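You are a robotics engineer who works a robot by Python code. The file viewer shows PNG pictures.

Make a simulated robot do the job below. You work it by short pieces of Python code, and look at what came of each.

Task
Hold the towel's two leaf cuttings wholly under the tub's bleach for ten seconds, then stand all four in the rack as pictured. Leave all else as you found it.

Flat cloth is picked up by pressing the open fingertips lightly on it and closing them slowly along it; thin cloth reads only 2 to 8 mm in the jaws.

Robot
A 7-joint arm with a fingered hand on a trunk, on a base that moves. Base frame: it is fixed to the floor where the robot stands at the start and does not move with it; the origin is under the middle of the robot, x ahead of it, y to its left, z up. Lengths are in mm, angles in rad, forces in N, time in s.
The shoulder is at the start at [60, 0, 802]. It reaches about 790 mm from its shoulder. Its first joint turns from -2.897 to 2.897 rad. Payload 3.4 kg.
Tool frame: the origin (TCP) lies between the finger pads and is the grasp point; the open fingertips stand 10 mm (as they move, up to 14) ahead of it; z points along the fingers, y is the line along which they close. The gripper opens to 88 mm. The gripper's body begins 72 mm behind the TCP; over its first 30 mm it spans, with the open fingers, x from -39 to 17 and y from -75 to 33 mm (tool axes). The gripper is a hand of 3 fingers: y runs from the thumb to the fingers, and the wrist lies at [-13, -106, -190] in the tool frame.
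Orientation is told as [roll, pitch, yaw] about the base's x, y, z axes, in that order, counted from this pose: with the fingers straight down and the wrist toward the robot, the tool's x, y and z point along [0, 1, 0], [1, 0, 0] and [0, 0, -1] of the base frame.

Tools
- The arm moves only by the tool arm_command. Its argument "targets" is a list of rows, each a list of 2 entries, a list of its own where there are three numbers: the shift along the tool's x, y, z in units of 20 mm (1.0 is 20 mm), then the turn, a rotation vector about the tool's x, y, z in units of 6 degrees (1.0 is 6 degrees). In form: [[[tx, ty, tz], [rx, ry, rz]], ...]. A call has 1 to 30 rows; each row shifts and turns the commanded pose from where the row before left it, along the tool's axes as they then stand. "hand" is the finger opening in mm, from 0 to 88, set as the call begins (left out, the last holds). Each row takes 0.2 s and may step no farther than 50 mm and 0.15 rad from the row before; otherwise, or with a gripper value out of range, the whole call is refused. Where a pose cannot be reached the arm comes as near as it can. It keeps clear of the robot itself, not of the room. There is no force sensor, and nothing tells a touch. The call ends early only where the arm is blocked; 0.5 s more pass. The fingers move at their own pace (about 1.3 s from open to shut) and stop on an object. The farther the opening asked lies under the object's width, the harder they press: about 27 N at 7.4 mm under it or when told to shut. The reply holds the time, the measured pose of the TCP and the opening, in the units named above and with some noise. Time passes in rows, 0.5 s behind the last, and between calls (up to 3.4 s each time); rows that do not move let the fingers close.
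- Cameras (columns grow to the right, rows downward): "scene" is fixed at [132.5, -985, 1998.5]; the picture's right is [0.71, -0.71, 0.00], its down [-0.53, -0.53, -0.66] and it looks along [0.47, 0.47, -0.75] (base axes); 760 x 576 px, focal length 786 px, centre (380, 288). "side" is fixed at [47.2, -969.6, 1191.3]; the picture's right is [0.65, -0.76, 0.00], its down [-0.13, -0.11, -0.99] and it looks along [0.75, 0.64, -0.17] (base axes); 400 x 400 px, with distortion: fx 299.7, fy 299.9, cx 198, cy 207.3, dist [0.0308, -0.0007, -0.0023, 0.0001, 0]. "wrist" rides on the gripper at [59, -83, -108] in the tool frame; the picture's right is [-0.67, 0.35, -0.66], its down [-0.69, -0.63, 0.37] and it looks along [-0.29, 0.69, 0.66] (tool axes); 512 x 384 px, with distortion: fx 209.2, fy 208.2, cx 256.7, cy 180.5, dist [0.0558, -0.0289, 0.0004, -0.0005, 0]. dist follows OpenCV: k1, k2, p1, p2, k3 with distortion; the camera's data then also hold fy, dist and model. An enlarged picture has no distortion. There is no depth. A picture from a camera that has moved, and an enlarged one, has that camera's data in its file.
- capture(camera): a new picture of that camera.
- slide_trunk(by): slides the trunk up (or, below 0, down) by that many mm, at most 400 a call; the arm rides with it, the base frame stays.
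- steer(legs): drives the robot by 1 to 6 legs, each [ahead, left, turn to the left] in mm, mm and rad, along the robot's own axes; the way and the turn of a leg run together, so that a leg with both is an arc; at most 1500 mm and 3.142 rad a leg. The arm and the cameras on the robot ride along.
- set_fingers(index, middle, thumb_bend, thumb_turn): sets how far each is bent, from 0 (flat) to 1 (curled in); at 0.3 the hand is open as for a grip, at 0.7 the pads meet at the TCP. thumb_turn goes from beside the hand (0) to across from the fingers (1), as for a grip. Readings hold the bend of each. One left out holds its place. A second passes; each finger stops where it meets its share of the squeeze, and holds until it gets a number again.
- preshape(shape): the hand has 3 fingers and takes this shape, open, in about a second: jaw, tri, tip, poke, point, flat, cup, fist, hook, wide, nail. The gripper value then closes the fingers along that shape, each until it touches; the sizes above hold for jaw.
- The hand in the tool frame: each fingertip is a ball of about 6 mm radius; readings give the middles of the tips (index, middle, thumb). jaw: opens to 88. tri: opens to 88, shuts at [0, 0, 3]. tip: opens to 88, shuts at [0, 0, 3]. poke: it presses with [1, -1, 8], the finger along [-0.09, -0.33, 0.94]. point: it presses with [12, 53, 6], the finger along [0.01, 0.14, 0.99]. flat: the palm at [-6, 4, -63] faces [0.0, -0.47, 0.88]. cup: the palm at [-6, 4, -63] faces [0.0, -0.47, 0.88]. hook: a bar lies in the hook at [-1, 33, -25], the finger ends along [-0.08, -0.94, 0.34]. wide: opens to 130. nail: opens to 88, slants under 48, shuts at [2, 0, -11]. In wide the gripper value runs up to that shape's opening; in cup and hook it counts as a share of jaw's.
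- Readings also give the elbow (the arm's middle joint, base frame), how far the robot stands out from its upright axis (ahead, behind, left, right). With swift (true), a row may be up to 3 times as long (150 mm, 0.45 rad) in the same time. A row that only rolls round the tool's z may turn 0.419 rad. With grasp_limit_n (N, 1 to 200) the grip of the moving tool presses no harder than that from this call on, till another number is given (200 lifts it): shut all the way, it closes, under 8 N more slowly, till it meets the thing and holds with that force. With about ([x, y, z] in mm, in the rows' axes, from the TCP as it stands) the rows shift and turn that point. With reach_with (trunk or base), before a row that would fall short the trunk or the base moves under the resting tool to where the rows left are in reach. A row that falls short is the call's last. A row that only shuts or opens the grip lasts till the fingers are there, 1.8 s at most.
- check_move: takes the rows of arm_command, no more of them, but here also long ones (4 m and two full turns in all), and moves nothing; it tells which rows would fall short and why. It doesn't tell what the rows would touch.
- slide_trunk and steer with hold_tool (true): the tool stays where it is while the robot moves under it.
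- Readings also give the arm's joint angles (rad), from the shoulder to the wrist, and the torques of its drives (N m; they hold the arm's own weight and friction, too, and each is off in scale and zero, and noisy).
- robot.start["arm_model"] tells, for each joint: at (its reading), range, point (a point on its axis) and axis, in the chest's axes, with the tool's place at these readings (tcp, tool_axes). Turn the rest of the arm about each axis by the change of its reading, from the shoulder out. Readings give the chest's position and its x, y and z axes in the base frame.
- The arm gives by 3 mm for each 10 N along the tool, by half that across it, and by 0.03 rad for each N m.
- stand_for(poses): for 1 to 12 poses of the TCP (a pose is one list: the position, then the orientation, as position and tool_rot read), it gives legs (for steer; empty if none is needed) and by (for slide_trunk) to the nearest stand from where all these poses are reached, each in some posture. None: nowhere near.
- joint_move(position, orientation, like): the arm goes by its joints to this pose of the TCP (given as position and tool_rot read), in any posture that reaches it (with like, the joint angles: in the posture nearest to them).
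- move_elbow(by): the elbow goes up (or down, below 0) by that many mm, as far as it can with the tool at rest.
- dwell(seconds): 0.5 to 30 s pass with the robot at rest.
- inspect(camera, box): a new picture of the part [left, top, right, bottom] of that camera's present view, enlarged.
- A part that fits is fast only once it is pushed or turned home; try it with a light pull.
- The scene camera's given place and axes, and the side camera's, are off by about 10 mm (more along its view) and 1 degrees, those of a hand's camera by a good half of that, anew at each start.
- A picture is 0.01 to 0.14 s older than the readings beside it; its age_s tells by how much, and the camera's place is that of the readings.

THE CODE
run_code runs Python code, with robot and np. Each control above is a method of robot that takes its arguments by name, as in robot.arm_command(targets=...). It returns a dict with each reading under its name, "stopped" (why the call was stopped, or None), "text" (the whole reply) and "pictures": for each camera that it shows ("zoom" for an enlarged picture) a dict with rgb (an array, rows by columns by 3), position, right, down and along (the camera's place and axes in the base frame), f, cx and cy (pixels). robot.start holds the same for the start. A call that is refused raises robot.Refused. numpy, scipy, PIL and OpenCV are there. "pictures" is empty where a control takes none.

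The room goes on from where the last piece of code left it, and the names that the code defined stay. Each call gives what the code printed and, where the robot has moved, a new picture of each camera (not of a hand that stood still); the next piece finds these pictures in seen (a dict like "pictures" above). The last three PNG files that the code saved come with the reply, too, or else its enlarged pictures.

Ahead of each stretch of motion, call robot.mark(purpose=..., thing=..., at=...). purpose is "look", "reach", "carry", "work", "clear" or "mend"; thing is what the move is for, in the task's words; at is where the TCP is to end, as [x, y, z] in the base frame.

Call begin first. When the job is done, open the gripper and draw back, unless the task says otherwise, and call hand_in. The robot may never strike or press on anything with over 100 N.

Request:
begin()

```text
The code runs in /workdir/runs/start0.
t: 0.0
position: [458.1, 78.9, 1060.8]
tool_rot: [0.0, 0.0, 0.0]
finger_gap: 87.5
shape: jaw
bend: [0.3, 0.3, 0.3, 0.97]
fingertips: [[5.4, 49.2, 1.7], [-9.1, 49.5, 3.5], [0.2, -50.3, 1.2]]
joint angles: [-0.15, 0.073, 0.08, 0.951, -0.143, 1.485, 0.194]
joint torques: [-0.39, -8.47, 0.3, -3.96, -0.04, -0.61, 0.06]
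elbow: [111.1, 9.2, 1060.7]
trunk travel left (down, up): [-275.0, 315.0]
robot x, y, heading: [1.3, -2.3, -0.004]
stands out: [522.0, 245.0, 241.0, 237.0]
chest position: [-0.6, -0.1, 801.1]
chest axes: [[1.0, 0.0, 0.0004], [0.0, 1.0, -0.0006], [-0.0004, 0.0006, 1.0]]
at 0 s; pictures: scene, wrist, side
```

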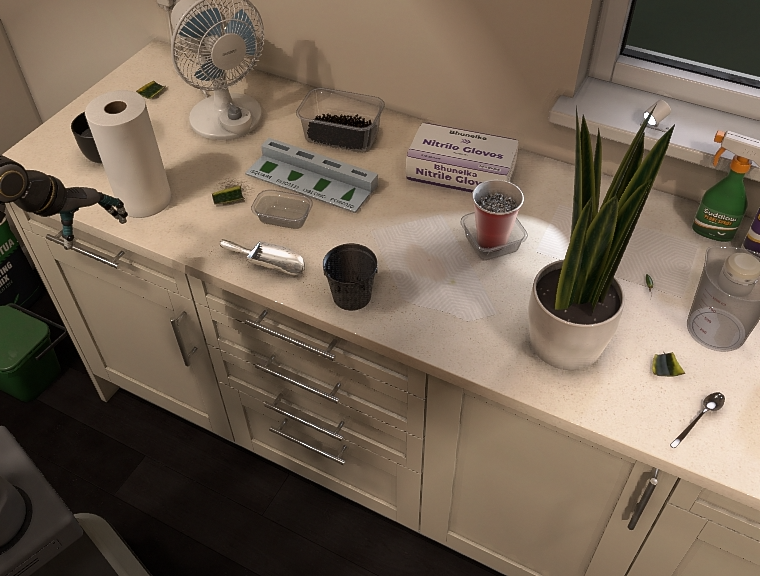

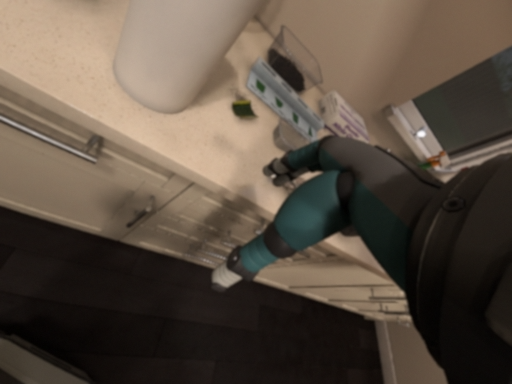

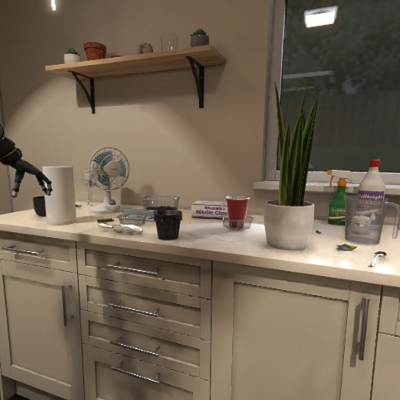

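```python
from PIL import Image
import cv2
print(robot.start.keys())
print(robot.start['arm_model'])
for k,v in robot.start['pictures'].items():
    print(k,{a:b for a,b in v.items() if a!='rgb'})
def insp(cam,box,name):
    r=robot.inspect(camera=cam,box=box)
    p=r['pictures']['zoom']
    Image.fromarray(p['rgb']).save(name)
    print(name,p['rgb'].shape,{a:b for a,b in p.items() if a!='rgb'})
    return p
z1=insp('scene',[200,120,390,264],'z1.png')
z2=insp('scene',[60,40,250,184],'z2.png')
z3=insp('scene',[570,250,760,460],'z3.png')
```

```text
dict_keys(['stopped', 'text', 't', 'position', 'tool_rot', 'finger_gap', 'shape', 'bend', 'fingertips', 'joint angles', 'joint torques', 'elbow', 'trunk travel left (down, up)', 'robot x, y, heading', 'stands out', 'chest position', 'chest axes', 'pictures', 'arm_model'])
{'at': [-0.14923, 0.07261, 0.08098, 0.95051, -0.14277, 1.48615, 0.19356], 'range': [[-2.86234, 2.86234], [-1.46608, 2.05949], [-2.56563, 2.56563], [0.03491, 2.56563], [-2.86234, 2.86234], [-2.00713, 2.00713], [-3.00197, 3.00197]], 'point': [[60.3, -0.4, -153.2], [60.4, -0.5, 0.3], [66.0, 0.3, 78.2], [112.4, 9.9, 257.5], [177.8, 24.7, 338.5], [353.5, 65.1, 448.5], [395.6, 65.1, 392.6]], 'axis': [[-0.0004, 0.0006, -1.0], [-0.1487, 0.9889, 0.0007], [0.0722, 0.0102, 0.9973], [-0.2279, 0.9737, 0.0066], [0.8321, 0.1913, 0.5206], [-0.1537, 0.9814, -0.115], [0.6014, 0.0006, -0.7989]], 'slides': [False, False, False, False, False, False, False], 'tcp': [459.4, 77.9, 258.6], 'tool_axes': [[0.0, 1.0, 0.0007], [1.0, 0.0, -0.0005], [-0.0005, 0.0007, -1.0]]}
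scene {'position': array([ 132.5, -985. , 1998.5]), 'right': array([ 0.7052, -0.709 ,  0.    ]), 'down': array([-0.5301, -0.5272, -0.6641]), 'along': array([ 0.4709,  0.4683, -0.7476]), 'f': 785.9, 'cx': 380.0, 'cy': 288.0, 'age_s': 0.027}
wrist {'position': array([ 375.4,  137.6, 1169.3]), 'right': array([ 0.3492, -0.6694,  0.6557]), 'down': array([-0.6286, -0.6863, -0.3658]), 'along': array([ 0.6949, -0.2844, -0.6605]), 'f': 209.2, 'cx': 256.7, 'cy': 180.5, 'fy': 208.2, 'dist': array([ 0.0558, -0.0289,  0.0004, -0.0005,  0.    ]), 'model': 'radial', 'age_s': 0.041}
side {'position': array([  47.2, -969.6, 1191.3]), 'right': array([ 0.6486, -0.7611,  0.    ]), 'down': array([-0.1256, -0.1071, -0.9863]), 'along': array([ 0.7507,  0.6397, -0.1651]), 'f': 299.7, 'cx': 198.0, 'cy': 207.3, 'fy': 299.9, 'dist': array([ 0.0308, -0.0007, -0.0023,  0.0001,  0.    ]), 'model': 'radial', 'age_s': 0.047}
z1.png (576, 760, 3) {'position': array([ 132.5, -985. , 1998.5]), 'right': array([ 0.7052, -0.709 ,  0.    ]), 'down': array([-0.5301, -0.5272, -0.6641]), 'along': array([ 0.4709,  0.4683, -0.7476]), 'f': 3143.7, 'cx': 720.0, 'cy': 672.0, 'age_s': 0.027}
z2.png (576, 760, 3) {'position': array([ 132.5, -985. , 1998.5]), 'right': array([ 0.7052, -0.709 ,  0.    ]), 'down': array([-0.5301, -0.5272, -0.6641]), 'along': array([ 0.4709,  0.4683, -0.7476]), 'f': 3143.7, 'cx': 1280.0, 'cy': 992.0, 'age_s': 0.027}
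z3.png (576, 760, 3) {'position': array([ 132.5, -985. , 1998.5]), 'right': array([ 0.7052, -0.709 ,  0.    ]), 'down': array([-0.5301, -0.5272, -0.6641]), 'along': array([ 0.4709,  0.4683, -0.7476]), 'f': 2155.7, 'cx': -282.3, 'cy': 104.2, 'age_s': 0.027}
at 0 s; pictures: z1.png, z2.png, z3.png
```

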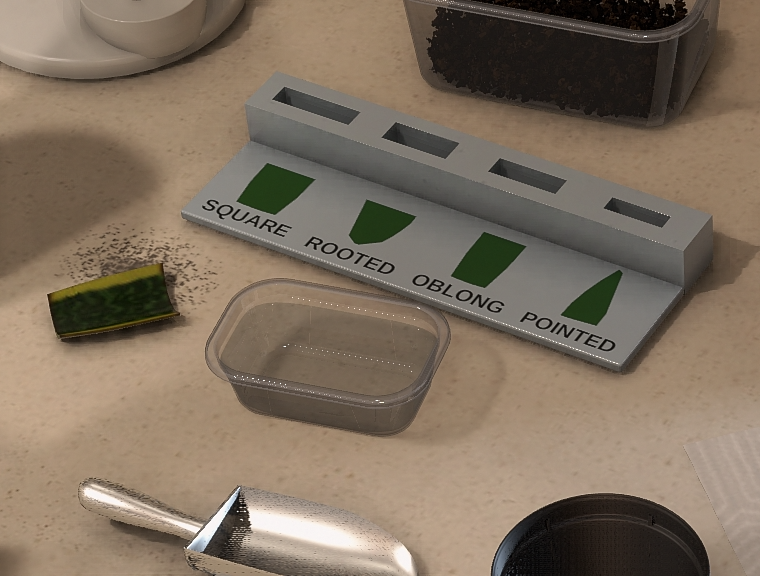

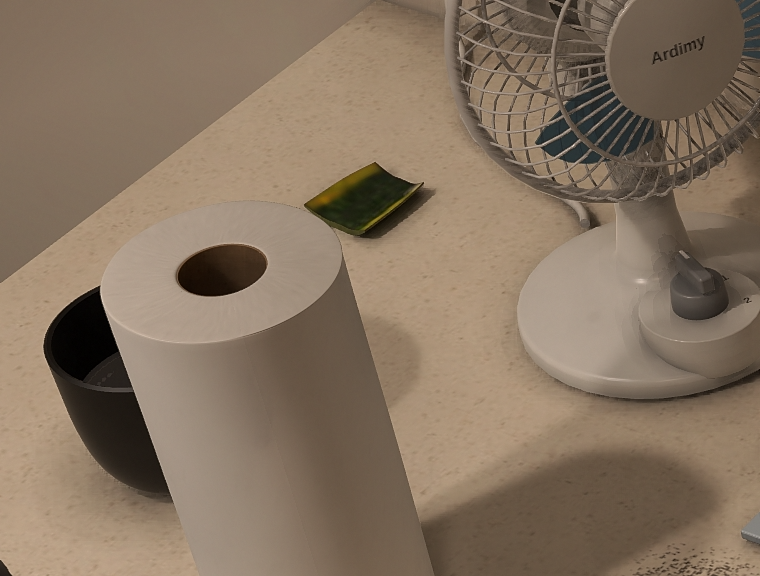

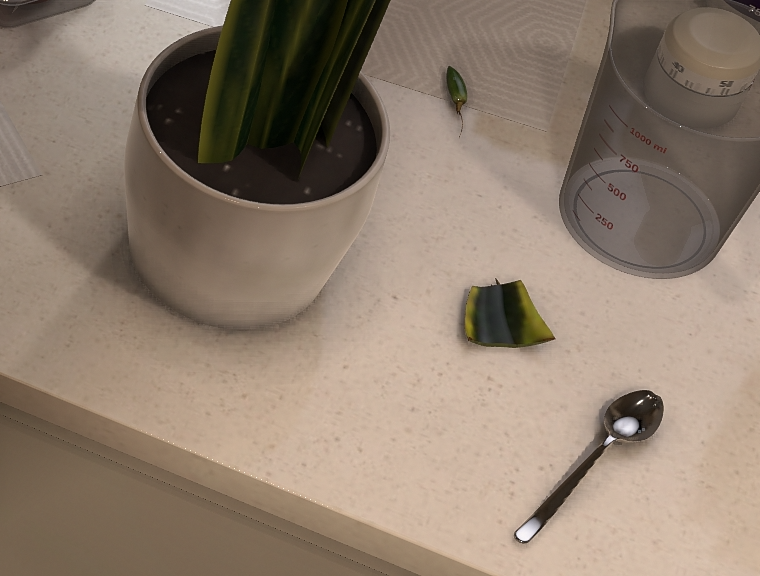

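```python
z1=insp('scene',[360,160,570,340],'z1.png')
z2=insp('scene',[550,90,760,320],'z2.png')
z3=insp('side',[200,150,400,300],'z3.png')
```

```text
z1.png (576, 760, 3) {'position': array([ 132.5, -985. , 1998.5]), 'right': array([ 0.7052, -0.709 ,  0.    ]), 'down': array([-0.5301, -0.5272, -0.6641]), 'along': array([ 0.4709,  0.4683, -0.7476]), 'f': 2515.0, 'cx': 108.0, 'cy': 409.6, 'age_s': 0.027}
z2.png (576, 760, 3) {'position': array([ 132.5, -985. , 1998.5]), 'right': array([ 0.7052, -0.709 ,  0.    ]), 'down': array([-0.5301, -0.5272, -0.6641]), 'along': array([ 0.4709,  0.4683, -0.7476]), 'f': 1968.3, 'cx': -191.7, 'cy': 495.9, 'age_s': 0.027}
z3.png (400, 400, 3) {'position': array([  47.2, -969.6, 1191.3]), 'right': array([ 0.6486, -0.7611,  0.    ]), 'down': array([-0.1256, -0.1071, -0.9863]), 'along': array([ 0.7507,  0.6397, -0.1651]), 'f': 607.6, 'cx': -4.1, 'cy': 163.9, 'age_s': 0.047}
at 0 s; pictures: z1.png, z2.png, z3.png
```

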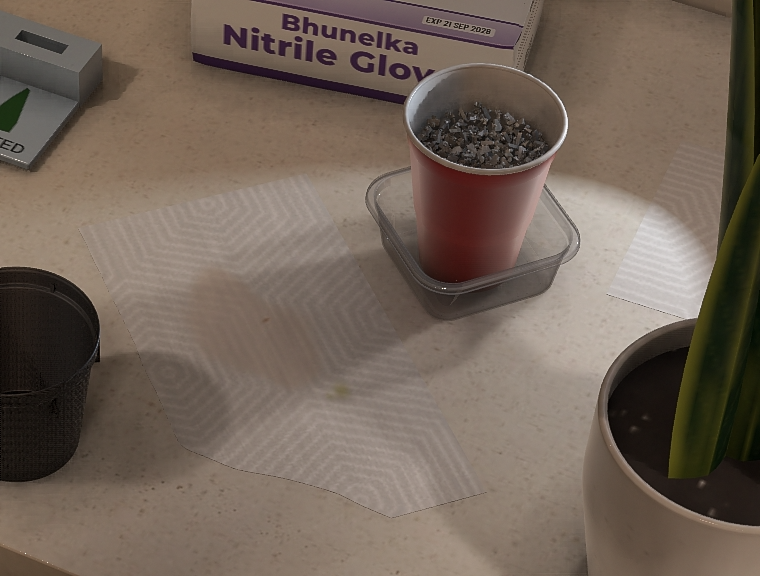

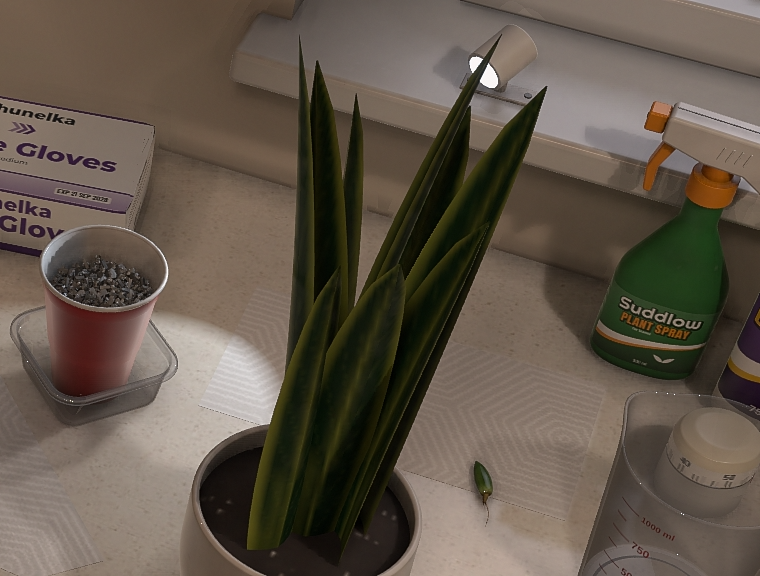

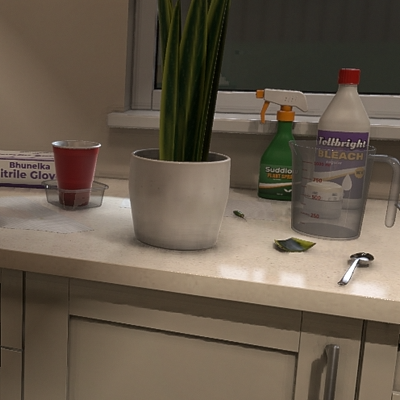

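```python
z1=insp('scene',[620,315,720,391],'z1.png')
z2=insp('scene',[180,155,280,231],'z2.png')
z3=insp('scene',[570,190,700,300],'z3.png')
```

```text
z1.png (576, 760, 3) {'position': array([ 132.5, -985. , 1998.5]), 'right': array([ 0.7052, -0.709 ,  0.    ]), 'down': array([-0.5301, -0.5272, -0.6641]), 'along': array([ 0.4709,  0.4683, -0.7476]), 'f': 5956.6, 'cx': -1817.9, 'cy': -204.6, 'age_s': 0.027}
z2.png (576, 760, 3) {'position': array([ 132.5, -985. , 1998.5]), 'right': array([ 0.7052, -0.709 ,  0.    ]), 'down': array([-0.5301, -0.5272, -0.6641]), 'along': array([ 0.4709,  0.4683, -0.7476]), 'f': 5956.6, 'cx': 1516.8, 'cy': 1008.0, 'age_s': 0.027}
z3.png (576, 760, 3) {'position': array([ 132.5, -985. , 1998.5]), 'right': array([ 0.7052, -0.709 ,  0.    ]), 'down': array([-0.5301, -0.5272, -0.6641]), 'along': array([ 0.4709,  0.4683, -0.7476]), 'f': 4115.4, 'cx': -955.3, 'cy': 513.2, 'age_s': 0.027}
at 0 s; pictures: z1.png, z2.png, z3.png
```

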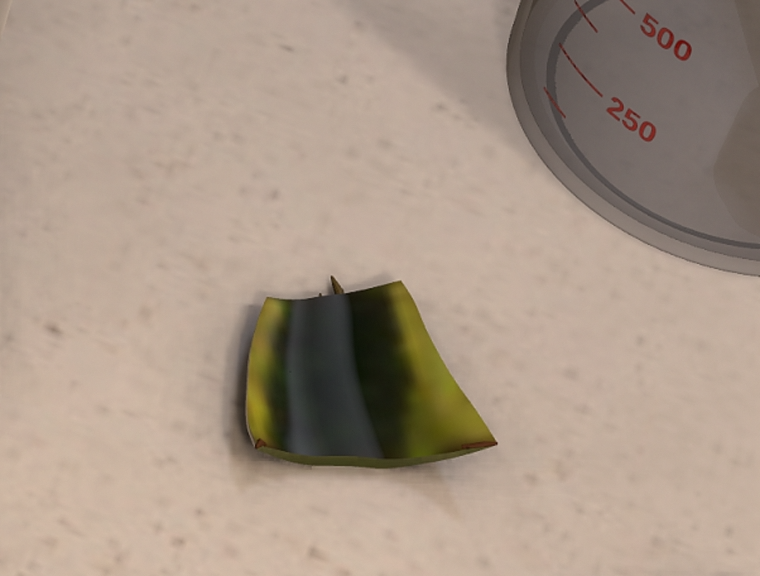

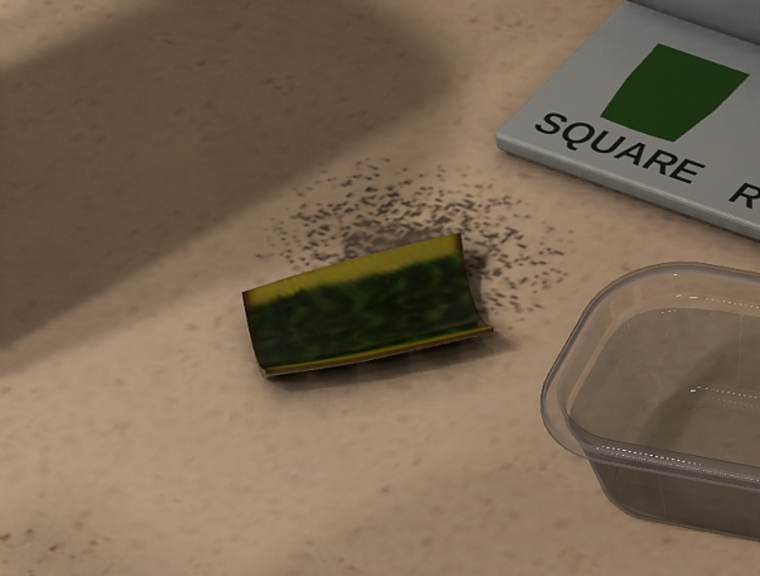

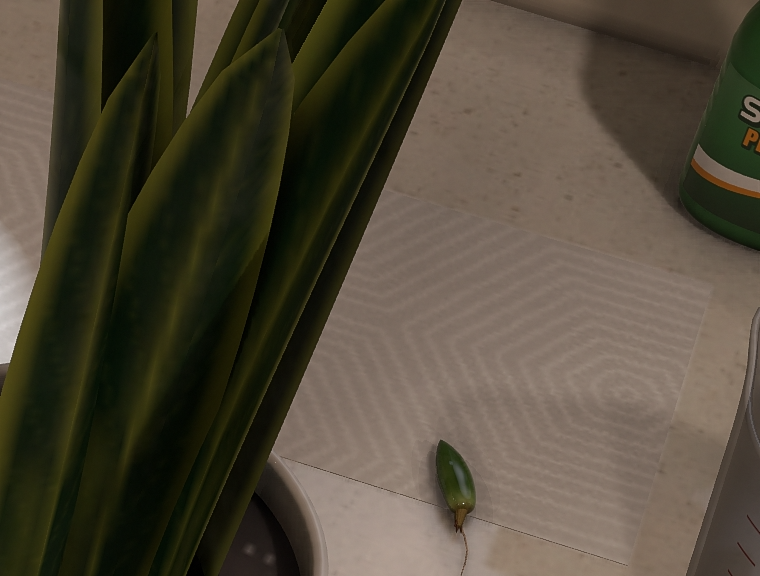

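```python
z1=insp('side',[80,170,180,270],'z1.png')
z2=insp('scene',[240,130,385,225],'z2.png')
z3=insp('wrist',[200,20,400,170],'z3.png')
```

```text
z1.png (400, 400, 3) {'position': array([  47.2, -969.6, 1191.3]), 'right': array([ 0.6486, -0.7611,  0.    ]), 'down': array([-0.1256, -0.1071, -0.9863]), 'along': array([ 0.7507,  0.6397, -0.1651]), 'f': 1199.7, 'cx': 471.0, 'cy': 148.9, 'age_s': 0.047}
z2.png (576, 760, 3) {'position': array([ 132.5, -985. , 1998.5]), 'right': array([ 0.7052, -0.709 ,  0.    ]), 'down': array([-0.5301, -0.5272, -0.6641]), 'along': array([ 0.4709,  0.4683, -0.7476]), 'f': 4119.4, 'cx': 733.8, 'cy': 867.2, 'age_s': 0.027}
z3.png (384, 512, 3) {'position': array([ 375.4,  137.6, 1169.3]), 'right': array([ 0.3492, -0.6694,  0.6557]), 'down': array([-0.6286, -0.6863, -0.3658]), 'along': array([ 0.6949, -0.2844, -0.6605]), 'f': 543.1, 'cx': 146.5, 'cy': 410.2, 'age_s': 0.041}
at 0 s; pictures: z1.png, z2.png, z3.png
```

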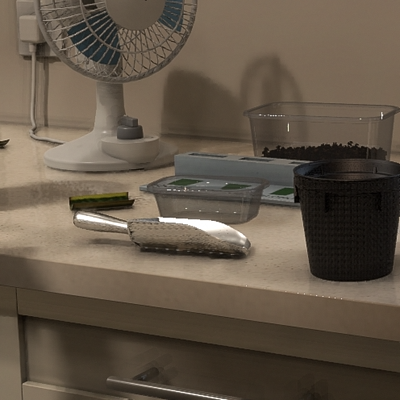

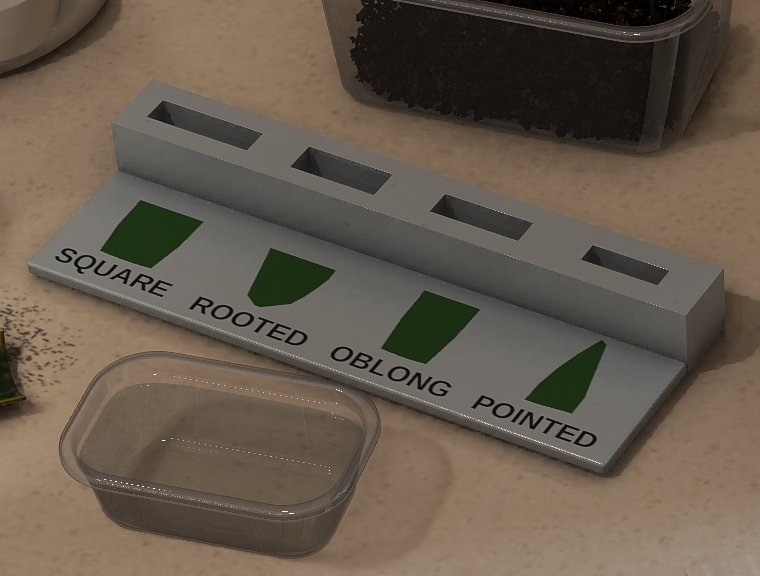

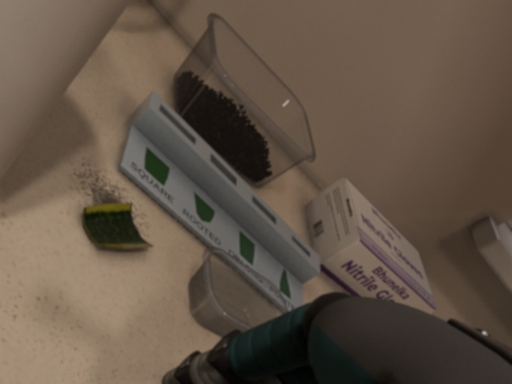

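```python
S=robot.start['pictures']
def ray(p,u,v):
    fx=p['f']; fy=p.get('fy',fx)
    if 'dist' in p and p['dist'] is not None:
        K=np.array([[fx,0,p['cx']],[0,fy,p['cy']],[0,0,1]])
        x,y=cv2.undistortPoints(np.array([[[u,v]]],float),K,np.array(p['dist'],float))[0,0]
    else:
        x=(u-p['cx'])/fx; y=(v-p['cy'])/fy
    d=x*np.array(p['right'])+y*np.array(p['down'])+np.array(p['along'])
    return np.array(p['position'],float),d/np.linalg.norm(d)
def onz(p,u,v,z):
    o,d=ray(p,u,v); return o+d*(z-o[2])/d[2]
def tri(*obs):
    A=np.zeros((3,3));b=np.zeros(3);R=[]
    for p,u,v in obs:
        o,d=ray(p,u,v);M=np.eye(3)-np.outer(d,d);A+=M;b+=M@o;R.append((o,M))
    X=np.linalg.solve(A,b)
    return X,[round(float(np.linalg.norm(M@(X-o))),1) for o,M in R]
def proj(p,X):
    X=np.asarray(X,float)-np.array(p['position'])
    x=X@np.array(p['right']);y=X@np.array(p['down']);z=X@np.array(p['along'])
    x/=z;y/=z
    if 'dist' in p and p['dist'] is not None:
        k1,k2,p1,p2,k3=p['dist'];r2=x*x+y*y;g=1+k1*r2+k2*r2*r2+k3*r2**3
        x,y=x*g+2*p1*x*y+p2*(r2+2*x*x),y*g+p1*(r2+2*y*y)+2*p2*x*y
    return np.array([p['cx']+p['f']*x,p['cy']+p.get('fy',p['f'])*y])
np.set_printoptions(precision=1,suppress=True)
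sc,sd,wr=S['scene'],S['side'],S['wrist']
print('oblong',tri((sc,227,195),(sd,105,220.5),(wr,243,108)))
print('oblong sc sd',tri((sc,227,195),(sd,105,220.5)))
print('right piece',tri((sc,667,364),(sd,346,248)))
print('spoon',tri((sc,714,401),(sd,380,254)))
print('sprout',tri((sc,649,281),(sd,318,232)))
for n,(u,v) in dict(obl=(227,195),sq=(151,90),rp=(667,364),sprout=(649,281),tub=(281,215),rackL=(245,173),rackR=(355,212),towel=(440,270),t2a=(568,252),t2b=(680,297),t2c=(699,245),t2d=(592,206),pot=(568,345),roll=(143,198),edge1=(188,265),edge2=(660,468),back=(155,42)).items():
    print(n,onz(sc,u,v,900))
```

```text
oblong (array([762.2, 129. , 915.9]), [29.8, 25.3, 7.5])
oblong sc sd (array([743.5,  95.8, 931.8]), [25.5, 25.5])
right piece (array([1033.3, -753.7,  912.8]), [20.0, 20.0])
spoon (array([1019.9, -847. ,  916.7]), [21.3, 21.3])
sprout (array([1171.1, -626.2,  916.2]), [24.0, 24.0])
obl [783.3 113.  900. ]
sq [887.8 544.  900. ]
rp [1048.8 -770.7  900. ]
sprout [1194.4 -643.9  900. ]
tub [823.2 -13.5 900. ]
rackL [854.2 141.9 900. ]
rackR [ 935.8 -114.   900. ]
towel [ 937.8 -345.7  900. ]
t2a [1149.4 -490.5  900. ]
t2b [1200.2 -706.3  900. ]
t2c [1346.7 -661.7  900. ]
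t2d [1292.8 -447.3  900. ]
pot [ 962.3 -625.5  900. ]
roll [654.2 229.5 900. ]
edge1 [606.4   6.1 900. ]
edge2 [ 866.  -869.1  900. ]
back [1017.7  717.1  900. ]
at 0 s; pictures: none, as the robot has not moved
```

```python
z1=insp('side',[225,195,335,265],'z1.png')
z2=insp('side',[0,160,110,250],'z2.png')
z3=insp('scene',[540,170,660,300],'z3.png')
```

```text
z1.png (400, 400, 3) {'position': array([  47.2, -969.6, 1191.3]), 'right': array([ 0.6, -0.8,  0. ]), 'down': array([-0.1, -0.1, -1. ]), 'along': array([ 0.8,  0.6, -0.2]), 'f': 1098.2, 'cx': -99.1, 'cy': 116.8, 'age_s': 0.047}
z2.png (400, 400, 3) {'position': array([  47.2, -969.6, 1191.3]), 'right': array([ 0.6, -0.8,  0. ]), 'down': array([-0.1, -0.1, -1. ]), 'along': array([ 0.8,  0.6, -0.2]), 'f': 1111.7, 'cx': 725.1, 'cy': 208.0, 'age_s': 0.047}
z3.png (576, 760, 3) {'position': array([ 132.5, -985. , 1998.5]), 'right': array([ 0.7, -0.7,  0. ]), 'down': array([-0.5, -0.5, -0.7]), 'along': array([ 0.5,  0.5, -0.7]), 'f': 3482.3, 'cx': -594.8, 'cy': 522.8, 'age_s': 0.027}
at 0 s; pictures: z1.png, z2.png, z3.png
```

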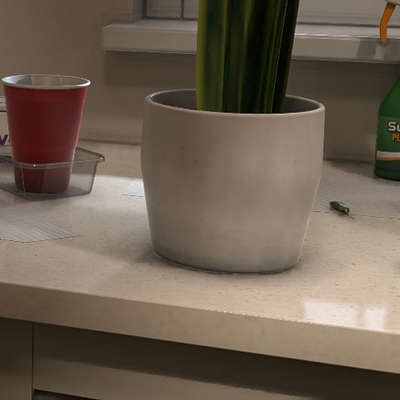

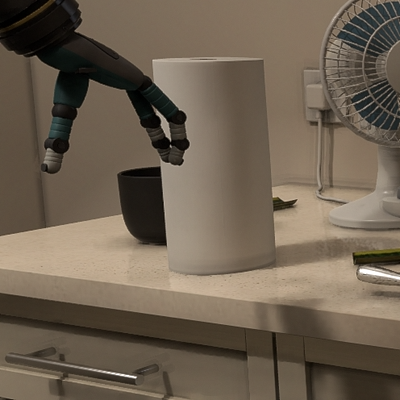

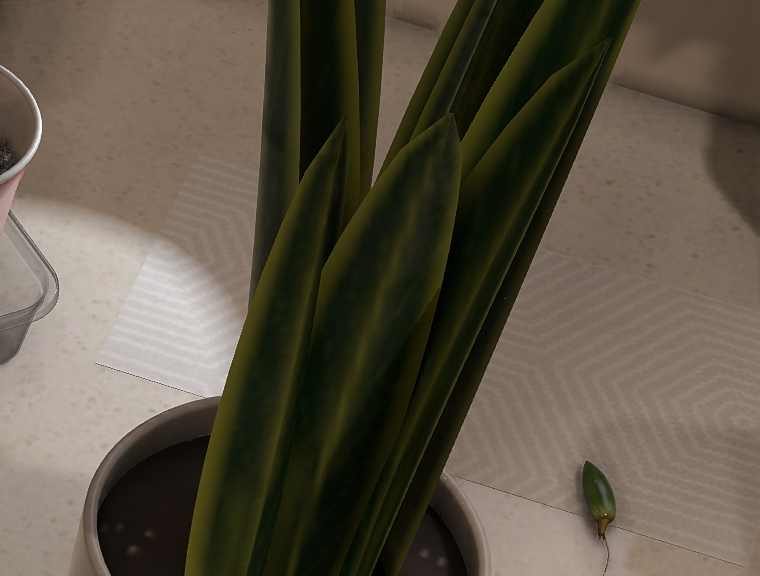

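```python
zA=insp('scene',[30,170,162,270],'z1.png')
zB=insp('side',[0,140,70,210],'z2.png')
zC=insp('wrist',[180,120,340,310],'z3.png')
def Rtool(rpy):
    from scipy.spatial.transform import Rotation as Ro
    R0=np.array([[0,1,0],[1,0,0],[0,0,-1.]]).T
    return Ro.from_euler('xyz',rpy).as_matrix()@R0
st=robot.start
tips=np.array(st['position'])+np.array(st['fingertips'])@Rtool(st['tool_rot']).T
print(tips)
for z in (zA,zB,zC): print([proj(z,t) for t in tips])
```

```text
z1.png (576, 760, 3) {'position': array([ 132.5, -985. , 1998.5]), 'right': array([ 0.7, -0.7,  0. ]), 'down': array([-0.5, -0.5, -0.7]), 'along': array([ 0.5,  0.5, -0.7]), 'f': 4525.1, 'cx': 2015.2, 'cy': 679.5, 'age_s': 0.027}
z2.png (400, 400, 3) {'position': array([  47.2, -969.6, 1191.3]), 'right': array([ 0.6, -0.8,  0. ]), 'down': array([-0.1, -0.1, -1. ]), 'along': array([ 0.8,  0.6, -0.2]), 'f': 1724.1, 'cx': 1127.6, 'cy': 382.8, 'age_s': 0.047}
z3.png (384, 512, 3) {'position': array([ 375.4,  137.6, 1169.3]), 'right': array([ 0.3, -0.7,  0.7]), 'down': array([-0.6, -0.7, -0.4]), 'along': array([ 0.7, -0.3, -0.7]), 'f': 426.2, 'cx': 249.2, 'cy': 123.3, 'age_s': 0.041}
[[ 507.3   84.3 1059.1]
 [ 507.6   69.8 1057.3]
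 [ 407.8   79.1 1059.6]]
[array([395.4, 225. ]), array([423.7, 251.8]), array([108.7, 395.7])]
[array([293.7, 316.1]), array([305.4, 321.1]), array([117.7, 333.2])]
[array([271.7, 109. ]), array([290.9, 133.4]), array([167.3, 352.1])]
at 0 s; pictures: z1.png, z2.png, z3.png
```

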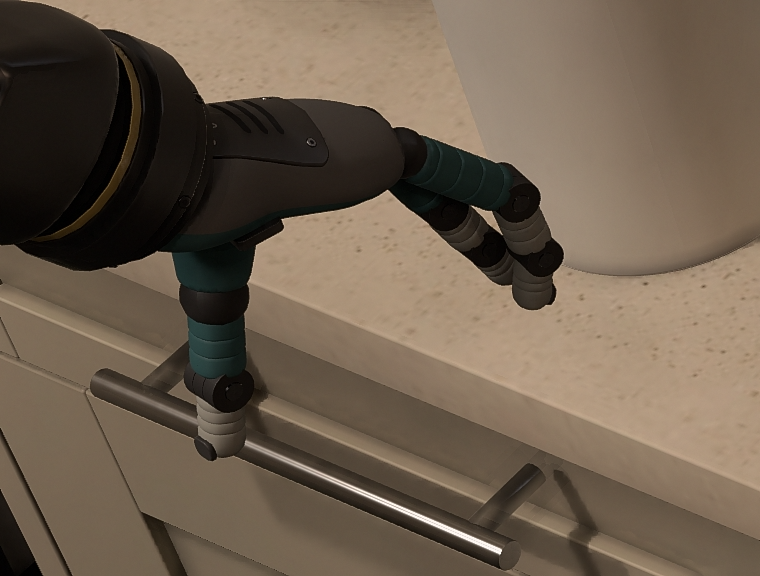

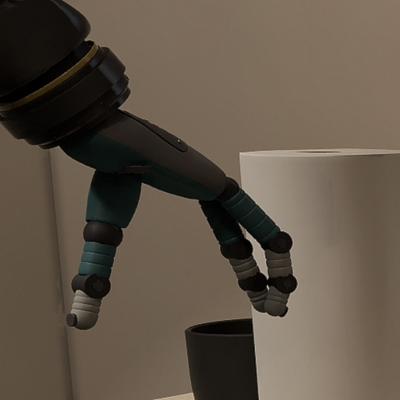

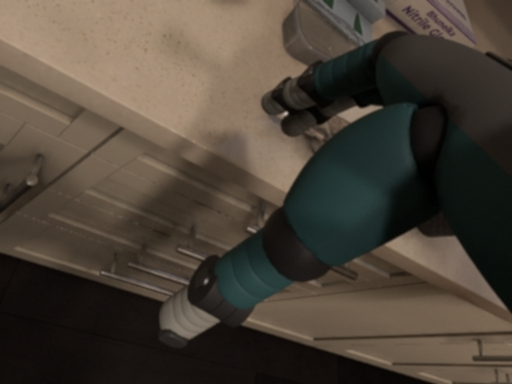

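```python
zD=insp('scene',[150,280,400,480],'z1.png')
zE=insp('side',[50,245,200,395],'z2.png')
zF=insp('wrist',[0,90,200,240],'z3.png')
```

```text
z1.png (576, 760, 3) {'position': array([ 132.5, -985. , 1998.5]), 'right': array([ 0.7, -0.7,  0. ]), 'down': array([-0.5, -0.5, -0.7]), 'along': array([ 0.5,  0.5, -0.7]), 'f': 2263.5, 'cx': 682.4, 'cy': 23.0, 'age_s': 0.027}
z2.png (400, 400, 3) {'position': array([  47.2, -969.6, 1191.3]), 'right': array([ 0.6, -0.8,  0. ]), 'down': array([-0.1, -0.1, -1. ]), 'along': array([ 0.8,  0.6, -0.2]), 'f': 804.8, 'cx': 394.6, 'cy': -100.5, 'age_s': 0.047}
z3.png (384, 512, 3) {'position': array([ 375.4,  137.6, 1169.3]), 'right': array([ 0.3, -0.7,  0.7]), 'down': array([-0.6, -0.7, -0.4]), 'along': array([ 0.7, -0.3, -0.7]), 'f': 538.7, 'cx': 653.7, 'cy': 231.3, 'age_s': 0.041}
at 0 s; pictures: z1.png, z2.png, z3.png
```

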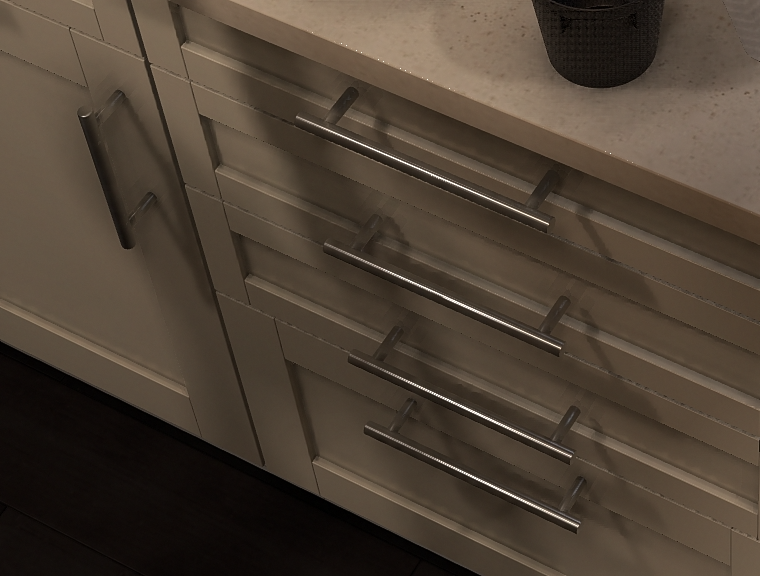

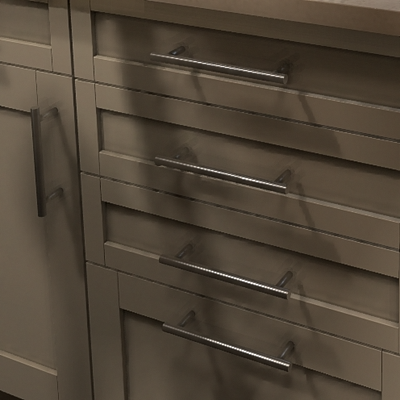

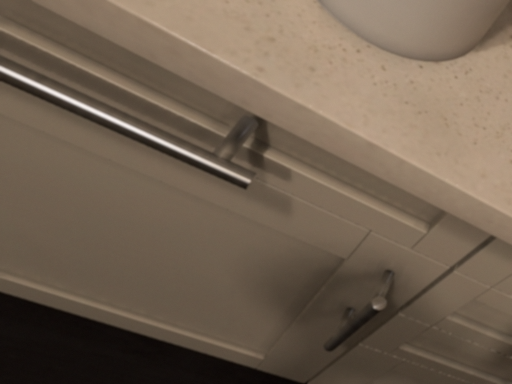

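```python
zG=insp('scene',[590,340,760,550],'z1.png')
zH=insp('side',[300,230,400,370],'z2.png')
zI=insp('side',[300,150,400,250],'z3.png')
```

```text
z1.png (576, 760, 3) {'position': array([ 132.5, -985. , 1998.5]), 'right': array([ 0.7, -0.7,  0. ]), 'down': array([-0.5, -0.5, -0.7]), 'along': array([ 0.5,  0.5, -0.7]), 'f': 2155.7, 'cx': -282.3, 'cy': -142.6, 'age_s': 0.027}
z2.png (400, 400, 3) {'position': array([  47.2, -969.6, 1191.3]), 'right': array([ 0.6, -0.8,  0. ]), 'down': array([-0.1, -0.1, -1. ]), 'along': array([ 0.8,  0.6, -0.2]), 'f': 864.6, 'cx': -189.5, 'cy': -65.4, 'age_s': 0.047}
z3.png (400, 400, 3) {'position': array([  47.2, -969.6, 1191.3]), 'right': array([ 0.6, -0.8,  0. ]), 'down': array([-0.1, -0.1, -1. ]), 'along': array([ 0.8,  0.6, -0.2]), 'f': 1205.6, 'cx': -404.9, 'cy': 228.5, 'age_s': 0.047}
at 0 s; pictures: z1.png, z2.png, z3.png
```

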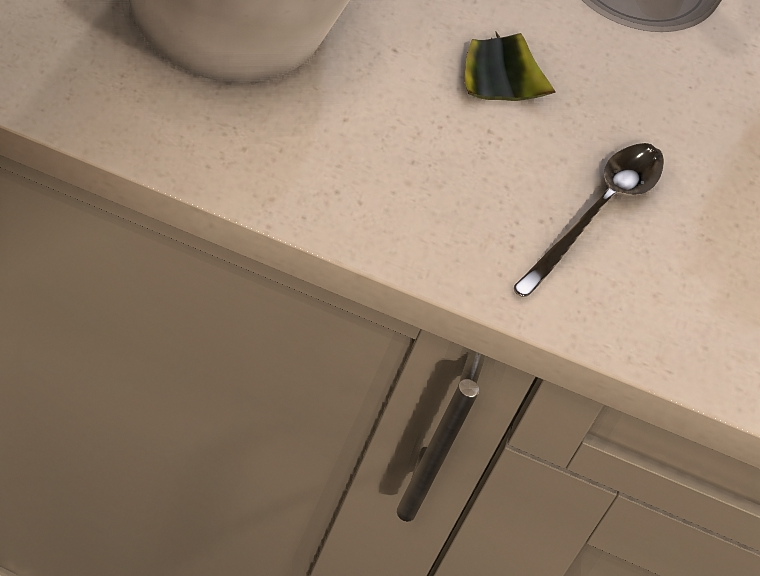

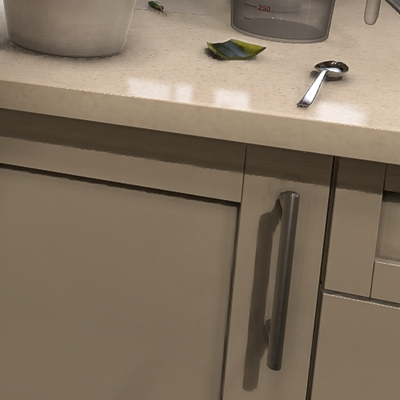

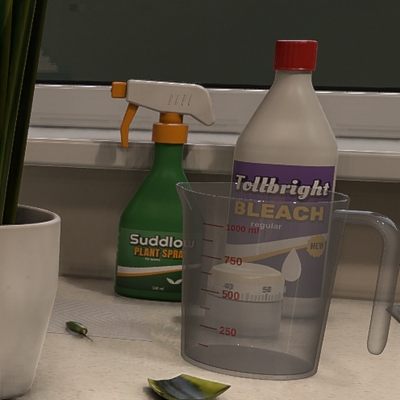

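```python
from scipy.optimize import least_squares
from scipy.spatial.transform import Rotation as Ro
def mk(base,f,cx,cy):
    d={k:base[k] for k in ('position','right','down','along')}; d.update(f=f,cx=cx,cy=cy); return d
zRack=mk(sc,4119.4,733.8,867.2); zObl=mk(sc,5956.6,1516.8,1008.0); zWr=mk(wr,543.1,146.5,410.2); zSd1=mk(sd,1199.7,471.0,148.9)
zSq=mk(sc,3143.7,1280,992); zSd2=mk(sd,1111.7,725.1,208.0); zR=mk(sc,5956.6,-1817.9,-204.6); zT=mk(sc,4115.4,-955.3,513.2)
# obs: name -> list (cam, pic, u, v)
OB={
'h1L':[('sc',zD,297,120),('sd',zE,151,56)],'h1R':[('sc',zD,549,225),('sd',zE,286,79)],
'h2L':[('sc',zD,325,247),('sd',zE,156,160)],'h2R':[('sc',zD,560,349),('sd',zE,285,189)],
'h3L':[('sc',zD,350,358),('sd',zE,160,259)],'h3R':[('sc',zD,572,458),('sd',zE,287,295)],
'h4L':[('sc',zD,366,428),('sd',zE,163,327)],'h4R':[('sc',zD,577,527),('sd',zE,288,367)],
'vT':[('sc',zD,85,111),('sd',zE,35,110),('wr',zF,379,303)],'vB':[('sc',zD,128,245),('sd',zE,42,215),('wr',zF,329,347)],
'h0R':[('sc',zA,511,554),('wr',zF,249,180)],
'v2T':[('sc',zG,468,387),('sd',zH,290,194)],'v2B':[('sc',zG,406,514),('sd',zH,274,367)],
'spoon':[('sc',zG,522,293),('sd',zH,302,105)],
'rpc':[('sc',zG,555,92),('sd',zH,266,47)],
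'sprt':[('sc',zT,441,440),('sd',zI,67,323)],
'rkFL':[('sc',zRack,28,267),('wr',zWr,121,167),('sd',zSd1,140,187)],
'rkTL':[('sc',zRack,112,123),('wr',zWr,133,122),('sd',zSd1,175,155)],
'rkBL':[('sc',zRack,155,80),('wr',zWr,153,93)],
'rkBR':[('sc',zRack,724,268),('wr',zWr,319,257)],
'ob1':[('sc',zObl,243,293),('wr',zWr,84,209)],'ob2':[('sc',zObl,460,234),('wr',zWr,131,204)],
'ob3':[('sc',zObl,493,329),('wr',zWr,151,246),('sd',zSd1,134,200)],
'sqc':[('sc',zSq,424,183),('sd',zSd2,297,199)],
}
FIX=[('sc',zA,503,268,tips[0]),('sc',zA,532,292,tips[1]),('sc',zA,222,441,tips[2]),('sd',zB,261,301,tips[0]),('sd',zB,276,307,tips[1]),('sd',zB,85,319,tips[2]),('wr',zC,272,103,tips[0]),('wr',zC,291,126,tips[1])]
def adj(p,c):
    R=Ro.from_rotvec(c[3:6]).as_matrix(); q=dict(p)
    q['position']=np.array(p['position'])+c[:3]
    for k in ('right','down','along'): q[k]=R@np.array(p[k])
    return q
names=list(OB)
X0=np.array([tri(*[(p,u,v) for c,p,u,v in OB[n]])[0] for n in names])
def res(x):
    C={'sc':x[0:6],'sd':x[6:12],'wr':x[12:18]}; X=dict(zip(names,x[18:].reshape(-1,3))); r=[]
    sg={'sc':0.5/786,'sd':0.5/300,'wr':0.7/209}
    for n in names:
        for c,p,u,v in OB[n]:
            r+=list((proj(adj(p,C[c]),X[n])-[u,v])/p['f']/sg[c])
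    for c,p,u,v,T in FIX:
        r+=list((proj(adj(p,C[c]),T)-[u,v])/p['f']/(sg[c]*2 if c!='wr' else 0.01))
    for c,s,a in (('sc',10,.0175),('sd',10,.0175),('wr',4,.008)):
        r+=list(C[c][:3]/s)+list(C[c][3:]/a)
    for a,b in (('h1L','h1R'),('h2L','h2R'),('h3L','h3R'),('h4L','h4R'),('rkBL','rkBR'),('rkBL','rkTL')): r.append((X[a][2]-X[b][2])/1.)
    for a,b in (('h1L','h4L'),('h1R','h4R'),('vT','vB'),('v2T','v2B'),('h2L','h3L'),('h2R','h3R')): r+=list((X[a][:2]-X[b][:2])/1.5)
    return np.array(r)
sol=least_squares(res,np.r_[np.zeros(18),X0.ravel()],loss='soft_l1',x_scale='jac')
np.set_printoptions(precision=3)
print(sol.cost,sol.x[:18].reshape(3,6))
np.set_printoptions(precision=1)
for n,X in zip(names,sol.x[18:].reshape(-1,3)): print(n,X)
CS=sol.x[0:6];CD=sol.x[6:12];CW=sol.x[12:18]
print(np.round(res(sol.x),1))
```

```text
22.473849996389156 [[ -1.891   5.652   4.088   0.013   0.006   0.011]
 [  2.953   2.761  -3.579  -0.008  -0.005  -0.012]
 [-10.141   1.083   7.19    0.008   0.005  -0.   ]]
h1L [623.9 -77.1 804.8]
h1R [ 685.8 -266.6  804.8]
h2L [623.5 -77.9 658.9]
h2R [ 685.3 -266.1  659. ]
h3L [623.7 -77.8 512.2]
h3R [ 685.6 -266.5  512.2]
h4L [624.3 -77.2 407.9]
h4R [ 685.4 -266.1  407.9]
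vT [561.9 127.  693.3]
vB [561.4 127.  525.5]
h0R [527.8 236.3 803.2]
v2T [ 868.  -838.8  840.6]
v2B [ 868.  -840.   672.8]
spoon [ 893.9 -836.7  914.5]
rpc [1020.8 -778.1  927.1]
sprt [1181.4 -603.9  915.7]
rkFL [832.2 166.7 916.4]
rkTL [897.  188.2 941.1]
rkBL [928.3 198.  941.4]
rkBR [1010.3  -59.   941.6]
ob1 [739.9 160.4 920.4]
ob2 [797.6 138.  920. ]
ob3 [780.3 101.6 918.6]
sqc [898.1 561.4 920. ]
[ 0.  -0.2  0.2  0.2  0.2 -0.1 -1.2  0.1  0.1 -0.1 -0.2 -0.1  0.1 -0.
  0.3  0.2 -0.1  0.1  0.1  0.1 -0.5  0.   0.3 -0.1 -0.3  0.3  0.1 -0.2
  0.3  0.1  0.  -0.1  0.2  0.3  0.  -1.3 -0.7  0.2  0.2 -0.6  0.1  0.4
 -0.1  0.4 -0.1  0.1  0.1 -0.1  0.   0.1  0.4 -0.   0.  -0.1 -0.5  0.
 -0.3 -0.2  0.5  0.1  0.1  0.  -0.1 -0.   0.2  0.1 -0.6 -0.1  0.1 -0.3
 -0.1  0.4 -0.2  0.1 -0.1  0.5  8.2 -6.9 -0.1  0.5  0.1  0.1 -0.2 -0.
  0.1  0.  -0.3  0.1 -0.   0.   0.  -0.  -0.  -0.2 -0.1  0.3 -0.2 -0.2
  0.1  0.1  0.2  0.3 -0.1  0.   0.3  0.  -0.   0.  -0.2  0.5 -0.2 -0.4
  0.3  0.1 -0.2 -0.1 -0.4 -0.3  0.2 -0.1 -0.  -0.1 -0.2  0.6  0.4  0.8
  0.3  0.6  0.3  0.3 -0.4 -0.5 -0.3 -0.7 -2.5  0.3  1.8  1.   0.7 -0.1
 -0.  -0.1  0.1 -0.  -0.1  0.3 -0.3  0.   0.2 -0.3  0.3 -0.  -0.   0.8
 -0.1 -0.  -0.2  0.3]
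at 0 s; pictures: none, as the robot has not moved
```

```python
del OB['rkTL'][2]
sol=least_squares(res,sol.x,loss='soft_l1',x_scale='jac'); CS=sol.x[0:6];CD=sol.x[6:12];CW=sol.x[12:18]
print(sol.cost)
for n,X in zip(names,sol.x[18:].reshape(-1,3)): print(n,X)
TH=np.radians(17.7); nA=np.array([np.cos(TH),np.sin(TH),0]); nB=np.array([-np.sin(TH),np.cos(TH),0])
def ab(P): P=np.asarray(P,float); return np.array([P@nA,P@nB,P[2]])
def W(a,b,z): return a*nA+b*nB+np.array([0,0,z])
def projN(p,X):
    X=np.asarray(X,float)-np.array(p['position'])
    x=X@np.array(p['right']);y=X@np.array(p['down']);z=X@np.array(p['along'])
    bad=z<1e-3; z=np.where(bad,1e-3,z); x=x/z;y=y/z
    if 'dist' in p and p['dist'] is not None:
        k1,k2,p1,p2,k3=p['dist'];r2=x*x+y*y; bad|=r2>3.0; g=1+k1*r2+k2*r2*r2+k3*r2**3
        x,y=x*g+2*p1*x*y+p2*(r2+2*x*x),y*g+p1*(r2+2*y*y)+2*p2*x*y
    u=p['cx']+p['f']*x; v=p['cy']+p.get('fy',p['f'])*y
    return np.where(bad,-9,u),np.where(bad,-9,v)
def ortho(p,a0,a1,b0,b1,z,s=1.0,grid=100,gain=1.0):
    # up = +a, left = +b
    A=a1-(np.arange(int((a1-a0)*s))+.5)/s; B=b1-(np.arange(int((b1-b0)*s))+.5)/s
    BB,AA=np.meshgrid(B,A)
    X=AA[...,None]*nA+BB[...,None]*nB+np.array([0,0,z])
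    u,v=projN(p,X)
    im=cv2.remap(np.ascontiguousarray(p['rgb']),(u-.5).astype('f4'),(v-.5).astype('f4'),cv2.INTER_CUBIC)
    im=np.clip(im.astype(float)*gain,0,255).astype('u1')
    if grid:
        ov=im.copy()
        for a in range(int(np.ceil(a0/grid))*grid,int(a1),grid):
            y=int((a1-a)*s); cv2.line(ov,(0,y),(im.shape[1],y),(0,255,255),1)
        for b in range(int(np.ceil(b0/grid))*grid,int(b1),grid):
            x=int((b1-b)*s); cv2.line(ov,(x,0),(x,im.shape[0]),(0,255,255),1)
        im=cv2.addWeighted(im,.75,ov,.25,0)
        for a in range(int(np.ceil(a0/grid))*grid,int(a1),grid):
            cv2.putText(im,str(a),(2,int((a1-a)*s)-2),0,.4,(255,255,0),1)
        for b in range(int(np.ceil(b0/grid))*grid,int(b1),grid):
            cv2.putText(im,str(b),(int((b1-b)*s)+2,12),0,.4,(255,255,0),1)
    return im
def save(im,n): Image.fromarray(im).save(n)
scA=adj(sc,CS)
save(ortho(scA,500,1350,-1300,500,912,0.8),'o1.png')
for n,X in zip(names,sol.x[18:].reshape(-1,3)): print(n,ab(X))
```

```text
22.228062332998235
h1L [623.7 -77.4 805. ]
h1R [ 685.4 -266.8  805. ]
h2L [623.3 -78.1 659.1]
h2R [ 684.9 -266.3  659.2]
h3L [623.5 -78.1 512.6]
h3R [ 685.2 -266.8  512.5]
h4L [624.1 -77.4 408.3]
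h4R [ 685.  -266.3  408.3]
vT [561.9 126.9 693.3]
vB [561.4 127.  525.7]
h0R [527.8 236.1 803.4]
v2T [ 867.4 -839.   840.5]
v2B [ 867.4 -840.1  672.7]
spoon [ 893.4 -836.9  914.4]
rpc [1020.2 -778.4  927. ]
sprt [1180.7 -604.4  915.8]
rkFL [832.3 166.8 916.2]
rkTL [897.7 189.  940. ]
rkBL [929.  198.5 940.5]
rkBR [1010.8  -58.7  940.7]
ob1 [740.1 160.5 920.1]
ob2 [797.8 138.2 919.6]
ob3 [780.4 101.7 918.4]
sqc [897.9 560.3 920.6]
h1L [ 570.6 -263.3  805. ]
h1R [ 571.8 -462.6  805. ]
h2L [ 570.  -263.9  659.1]
h2R [ 571.5 -461.9  659.2]
h3L [ 570.2 -263.9  512.6]
h3R [ 571.7 -462.5  512.5]
h4L [ 571.  -263.5  408.3]
h4R [ 571.6 -462.   408.3]
vT [573.9 -49.9 693.3]
vB [573.4 -49.7 525.7]
h0R [574.6  64.5 803.4]
v2T [  571.3 -1063.    840.5]
v2B [  570.9 -1064.1   672.7]
spoon [  596.6 -1068.9   914.4]
rpc [  735.3 -1051.7   927. ]
sprt [ 941.1 -934.8  915.8]
rkFL [843.6 -94.2 916.2]
rkTL [912.7 -92.8 940. ]
rkBL [945.4 -93.3 940.5]
rkBR [ 945.2 -363.2  940.7]
ob1 [753.8 -72.1 920.1]
ob2 [ 802.1 -110.9  919.6]
ob3 [ 774.4 -140.4  918.4]
sqc [1025.7  260.8  920.6]
at 0 s; pictures: o1.png
```

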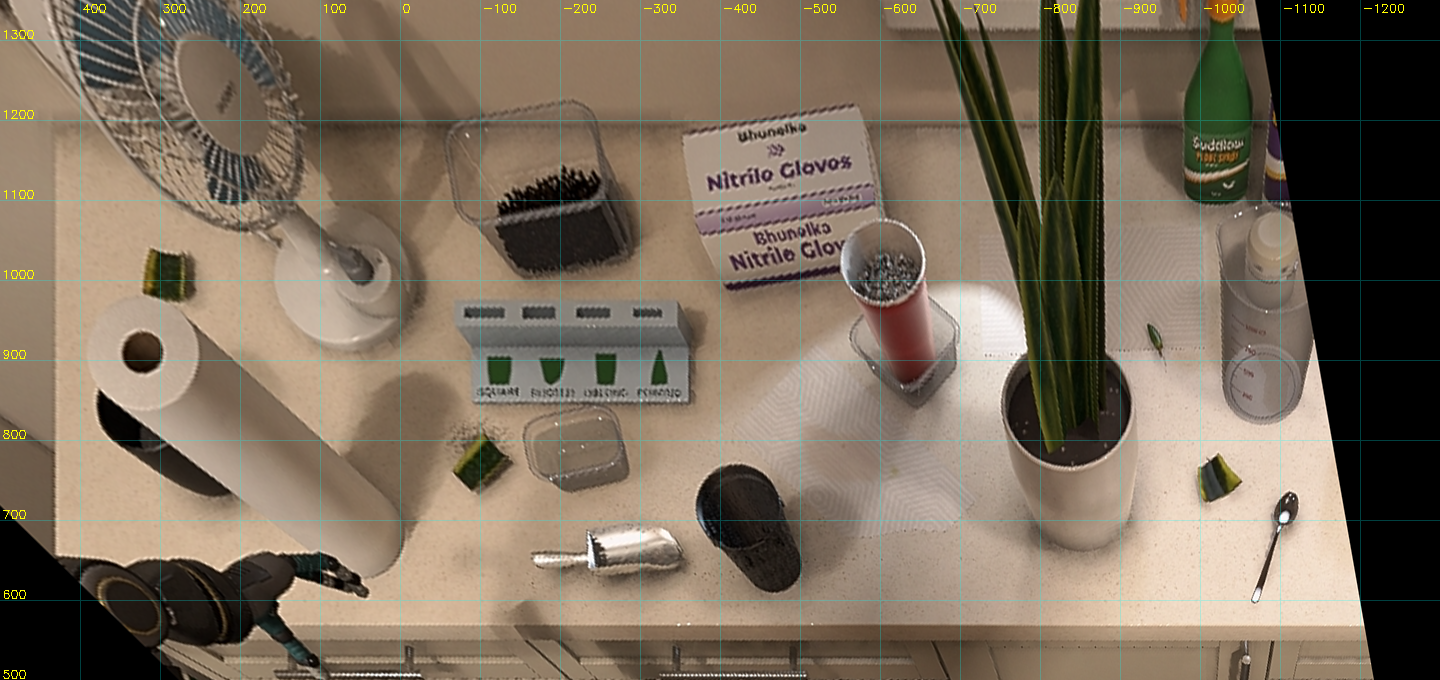

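```python
for n,o in dict(t1=((sc,577,106),(sd,275,83)),t2=((sc,674,125),(sd,319,96))).items():
    X,e=tri((adj(o[0][0],CS),)+o[0][1:],(adj(o[1][0],CD),)+o[1][1:]); print(n,ab(X),e)
last=robot.start
def show(r):
    global last
    last=r
    print({k:r[k] for k in ('t','stopped','position','tool_rot','finger_gap','joint angles','robot x, y, heading','stands out','trunk travel left (down, up)')},'ab',ab(r['position']),'elbow',ab(r['elbow']))
    return r
def leg_to(a,b,hd,frm=None):
    x,y,h=frm if frm is not None else last['robot x, y, heading']
    P=W(a,b,0); d=P[:2]-[x,y]; c,s=np.cos(h),np.sin(h); d=np.array([c*d[0]+s*d[1],-s*d[0]+c*d[1]])
    w=(TH+np.radians(hd)-h+np.pi)%(2*np.pi)-np.pi
    if abs(w)>1e-4:
        V=np.array([[np.sin(w),-(1-np.cos(w))],[1-np.cos(w),np.sin(w)]])/w; d=np.linalg.solve(V,d)
    return [float(d[0]),float(d[1]),float(w)]
lg=leg_to(150,-300,-58); print(lg)
robot.mark(purpose='look',thing="the towel's two leaf cuttings",at=W(460,-645,1330).tolist())
show(robot.slide_trunk(by=270))
r=show(robot.steer(legs=[lg])); print(ab(list(r['robot x, y, heading'][:2])+[0]))
```

```text
t1 [ 697.7 -793.3 1399.3] [0.3, 0.3]
t2 [ 761.4 -912.6 1366.4] [1.6, 1.6]
[307.01355181124615, -145.48058380689986, -0.699367688553715]
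{'t': 3.8, 'stopped': None, 'position': [457.9, 79.2, 1329.9], 'tool_rot': [-0.002, 0.0, 0.0], 'finger_gap': 87.6, 'joint angles': [-0.147, 0.072, 0.082, 0.953, -0.143, 1.485, 0.192], 'robot x, y, heading': [1.3, -2.3, -0.004], 'stands out': [522.0, 245.0, 241.0, 237.0], 'trunk travel left (down, up)': [-545.0, 45.0]} ab [ 460.3  -63.8 1329.9] elbow [ 108.8  -25.5 1327.3]
{'t': 6.2, 'stopped': None, 'position': [640.2, -469.6, 1330.4], 'tool_rot': [-0.002, -0.002, -0.69], 'finger_gap': 87.6, 'joint angles': [-0.147, 0.075, 0.084, 0.948, -0.145, 1.487, 0.194], 'robot x, y, heading': [232.4, -238.9, -0.696], 'stands out': [522.0, 263.0, 278.0, 273.0], 'trunk travel left (down, up)': [-545.0, 45.0]} ab [ 467.1 -642.  1330.4] elbow [ 222.8 -389.5 1330.6]
[ 148.8 -298.2    0. ]
at 6 s; pictures: scene, wrist, side
```

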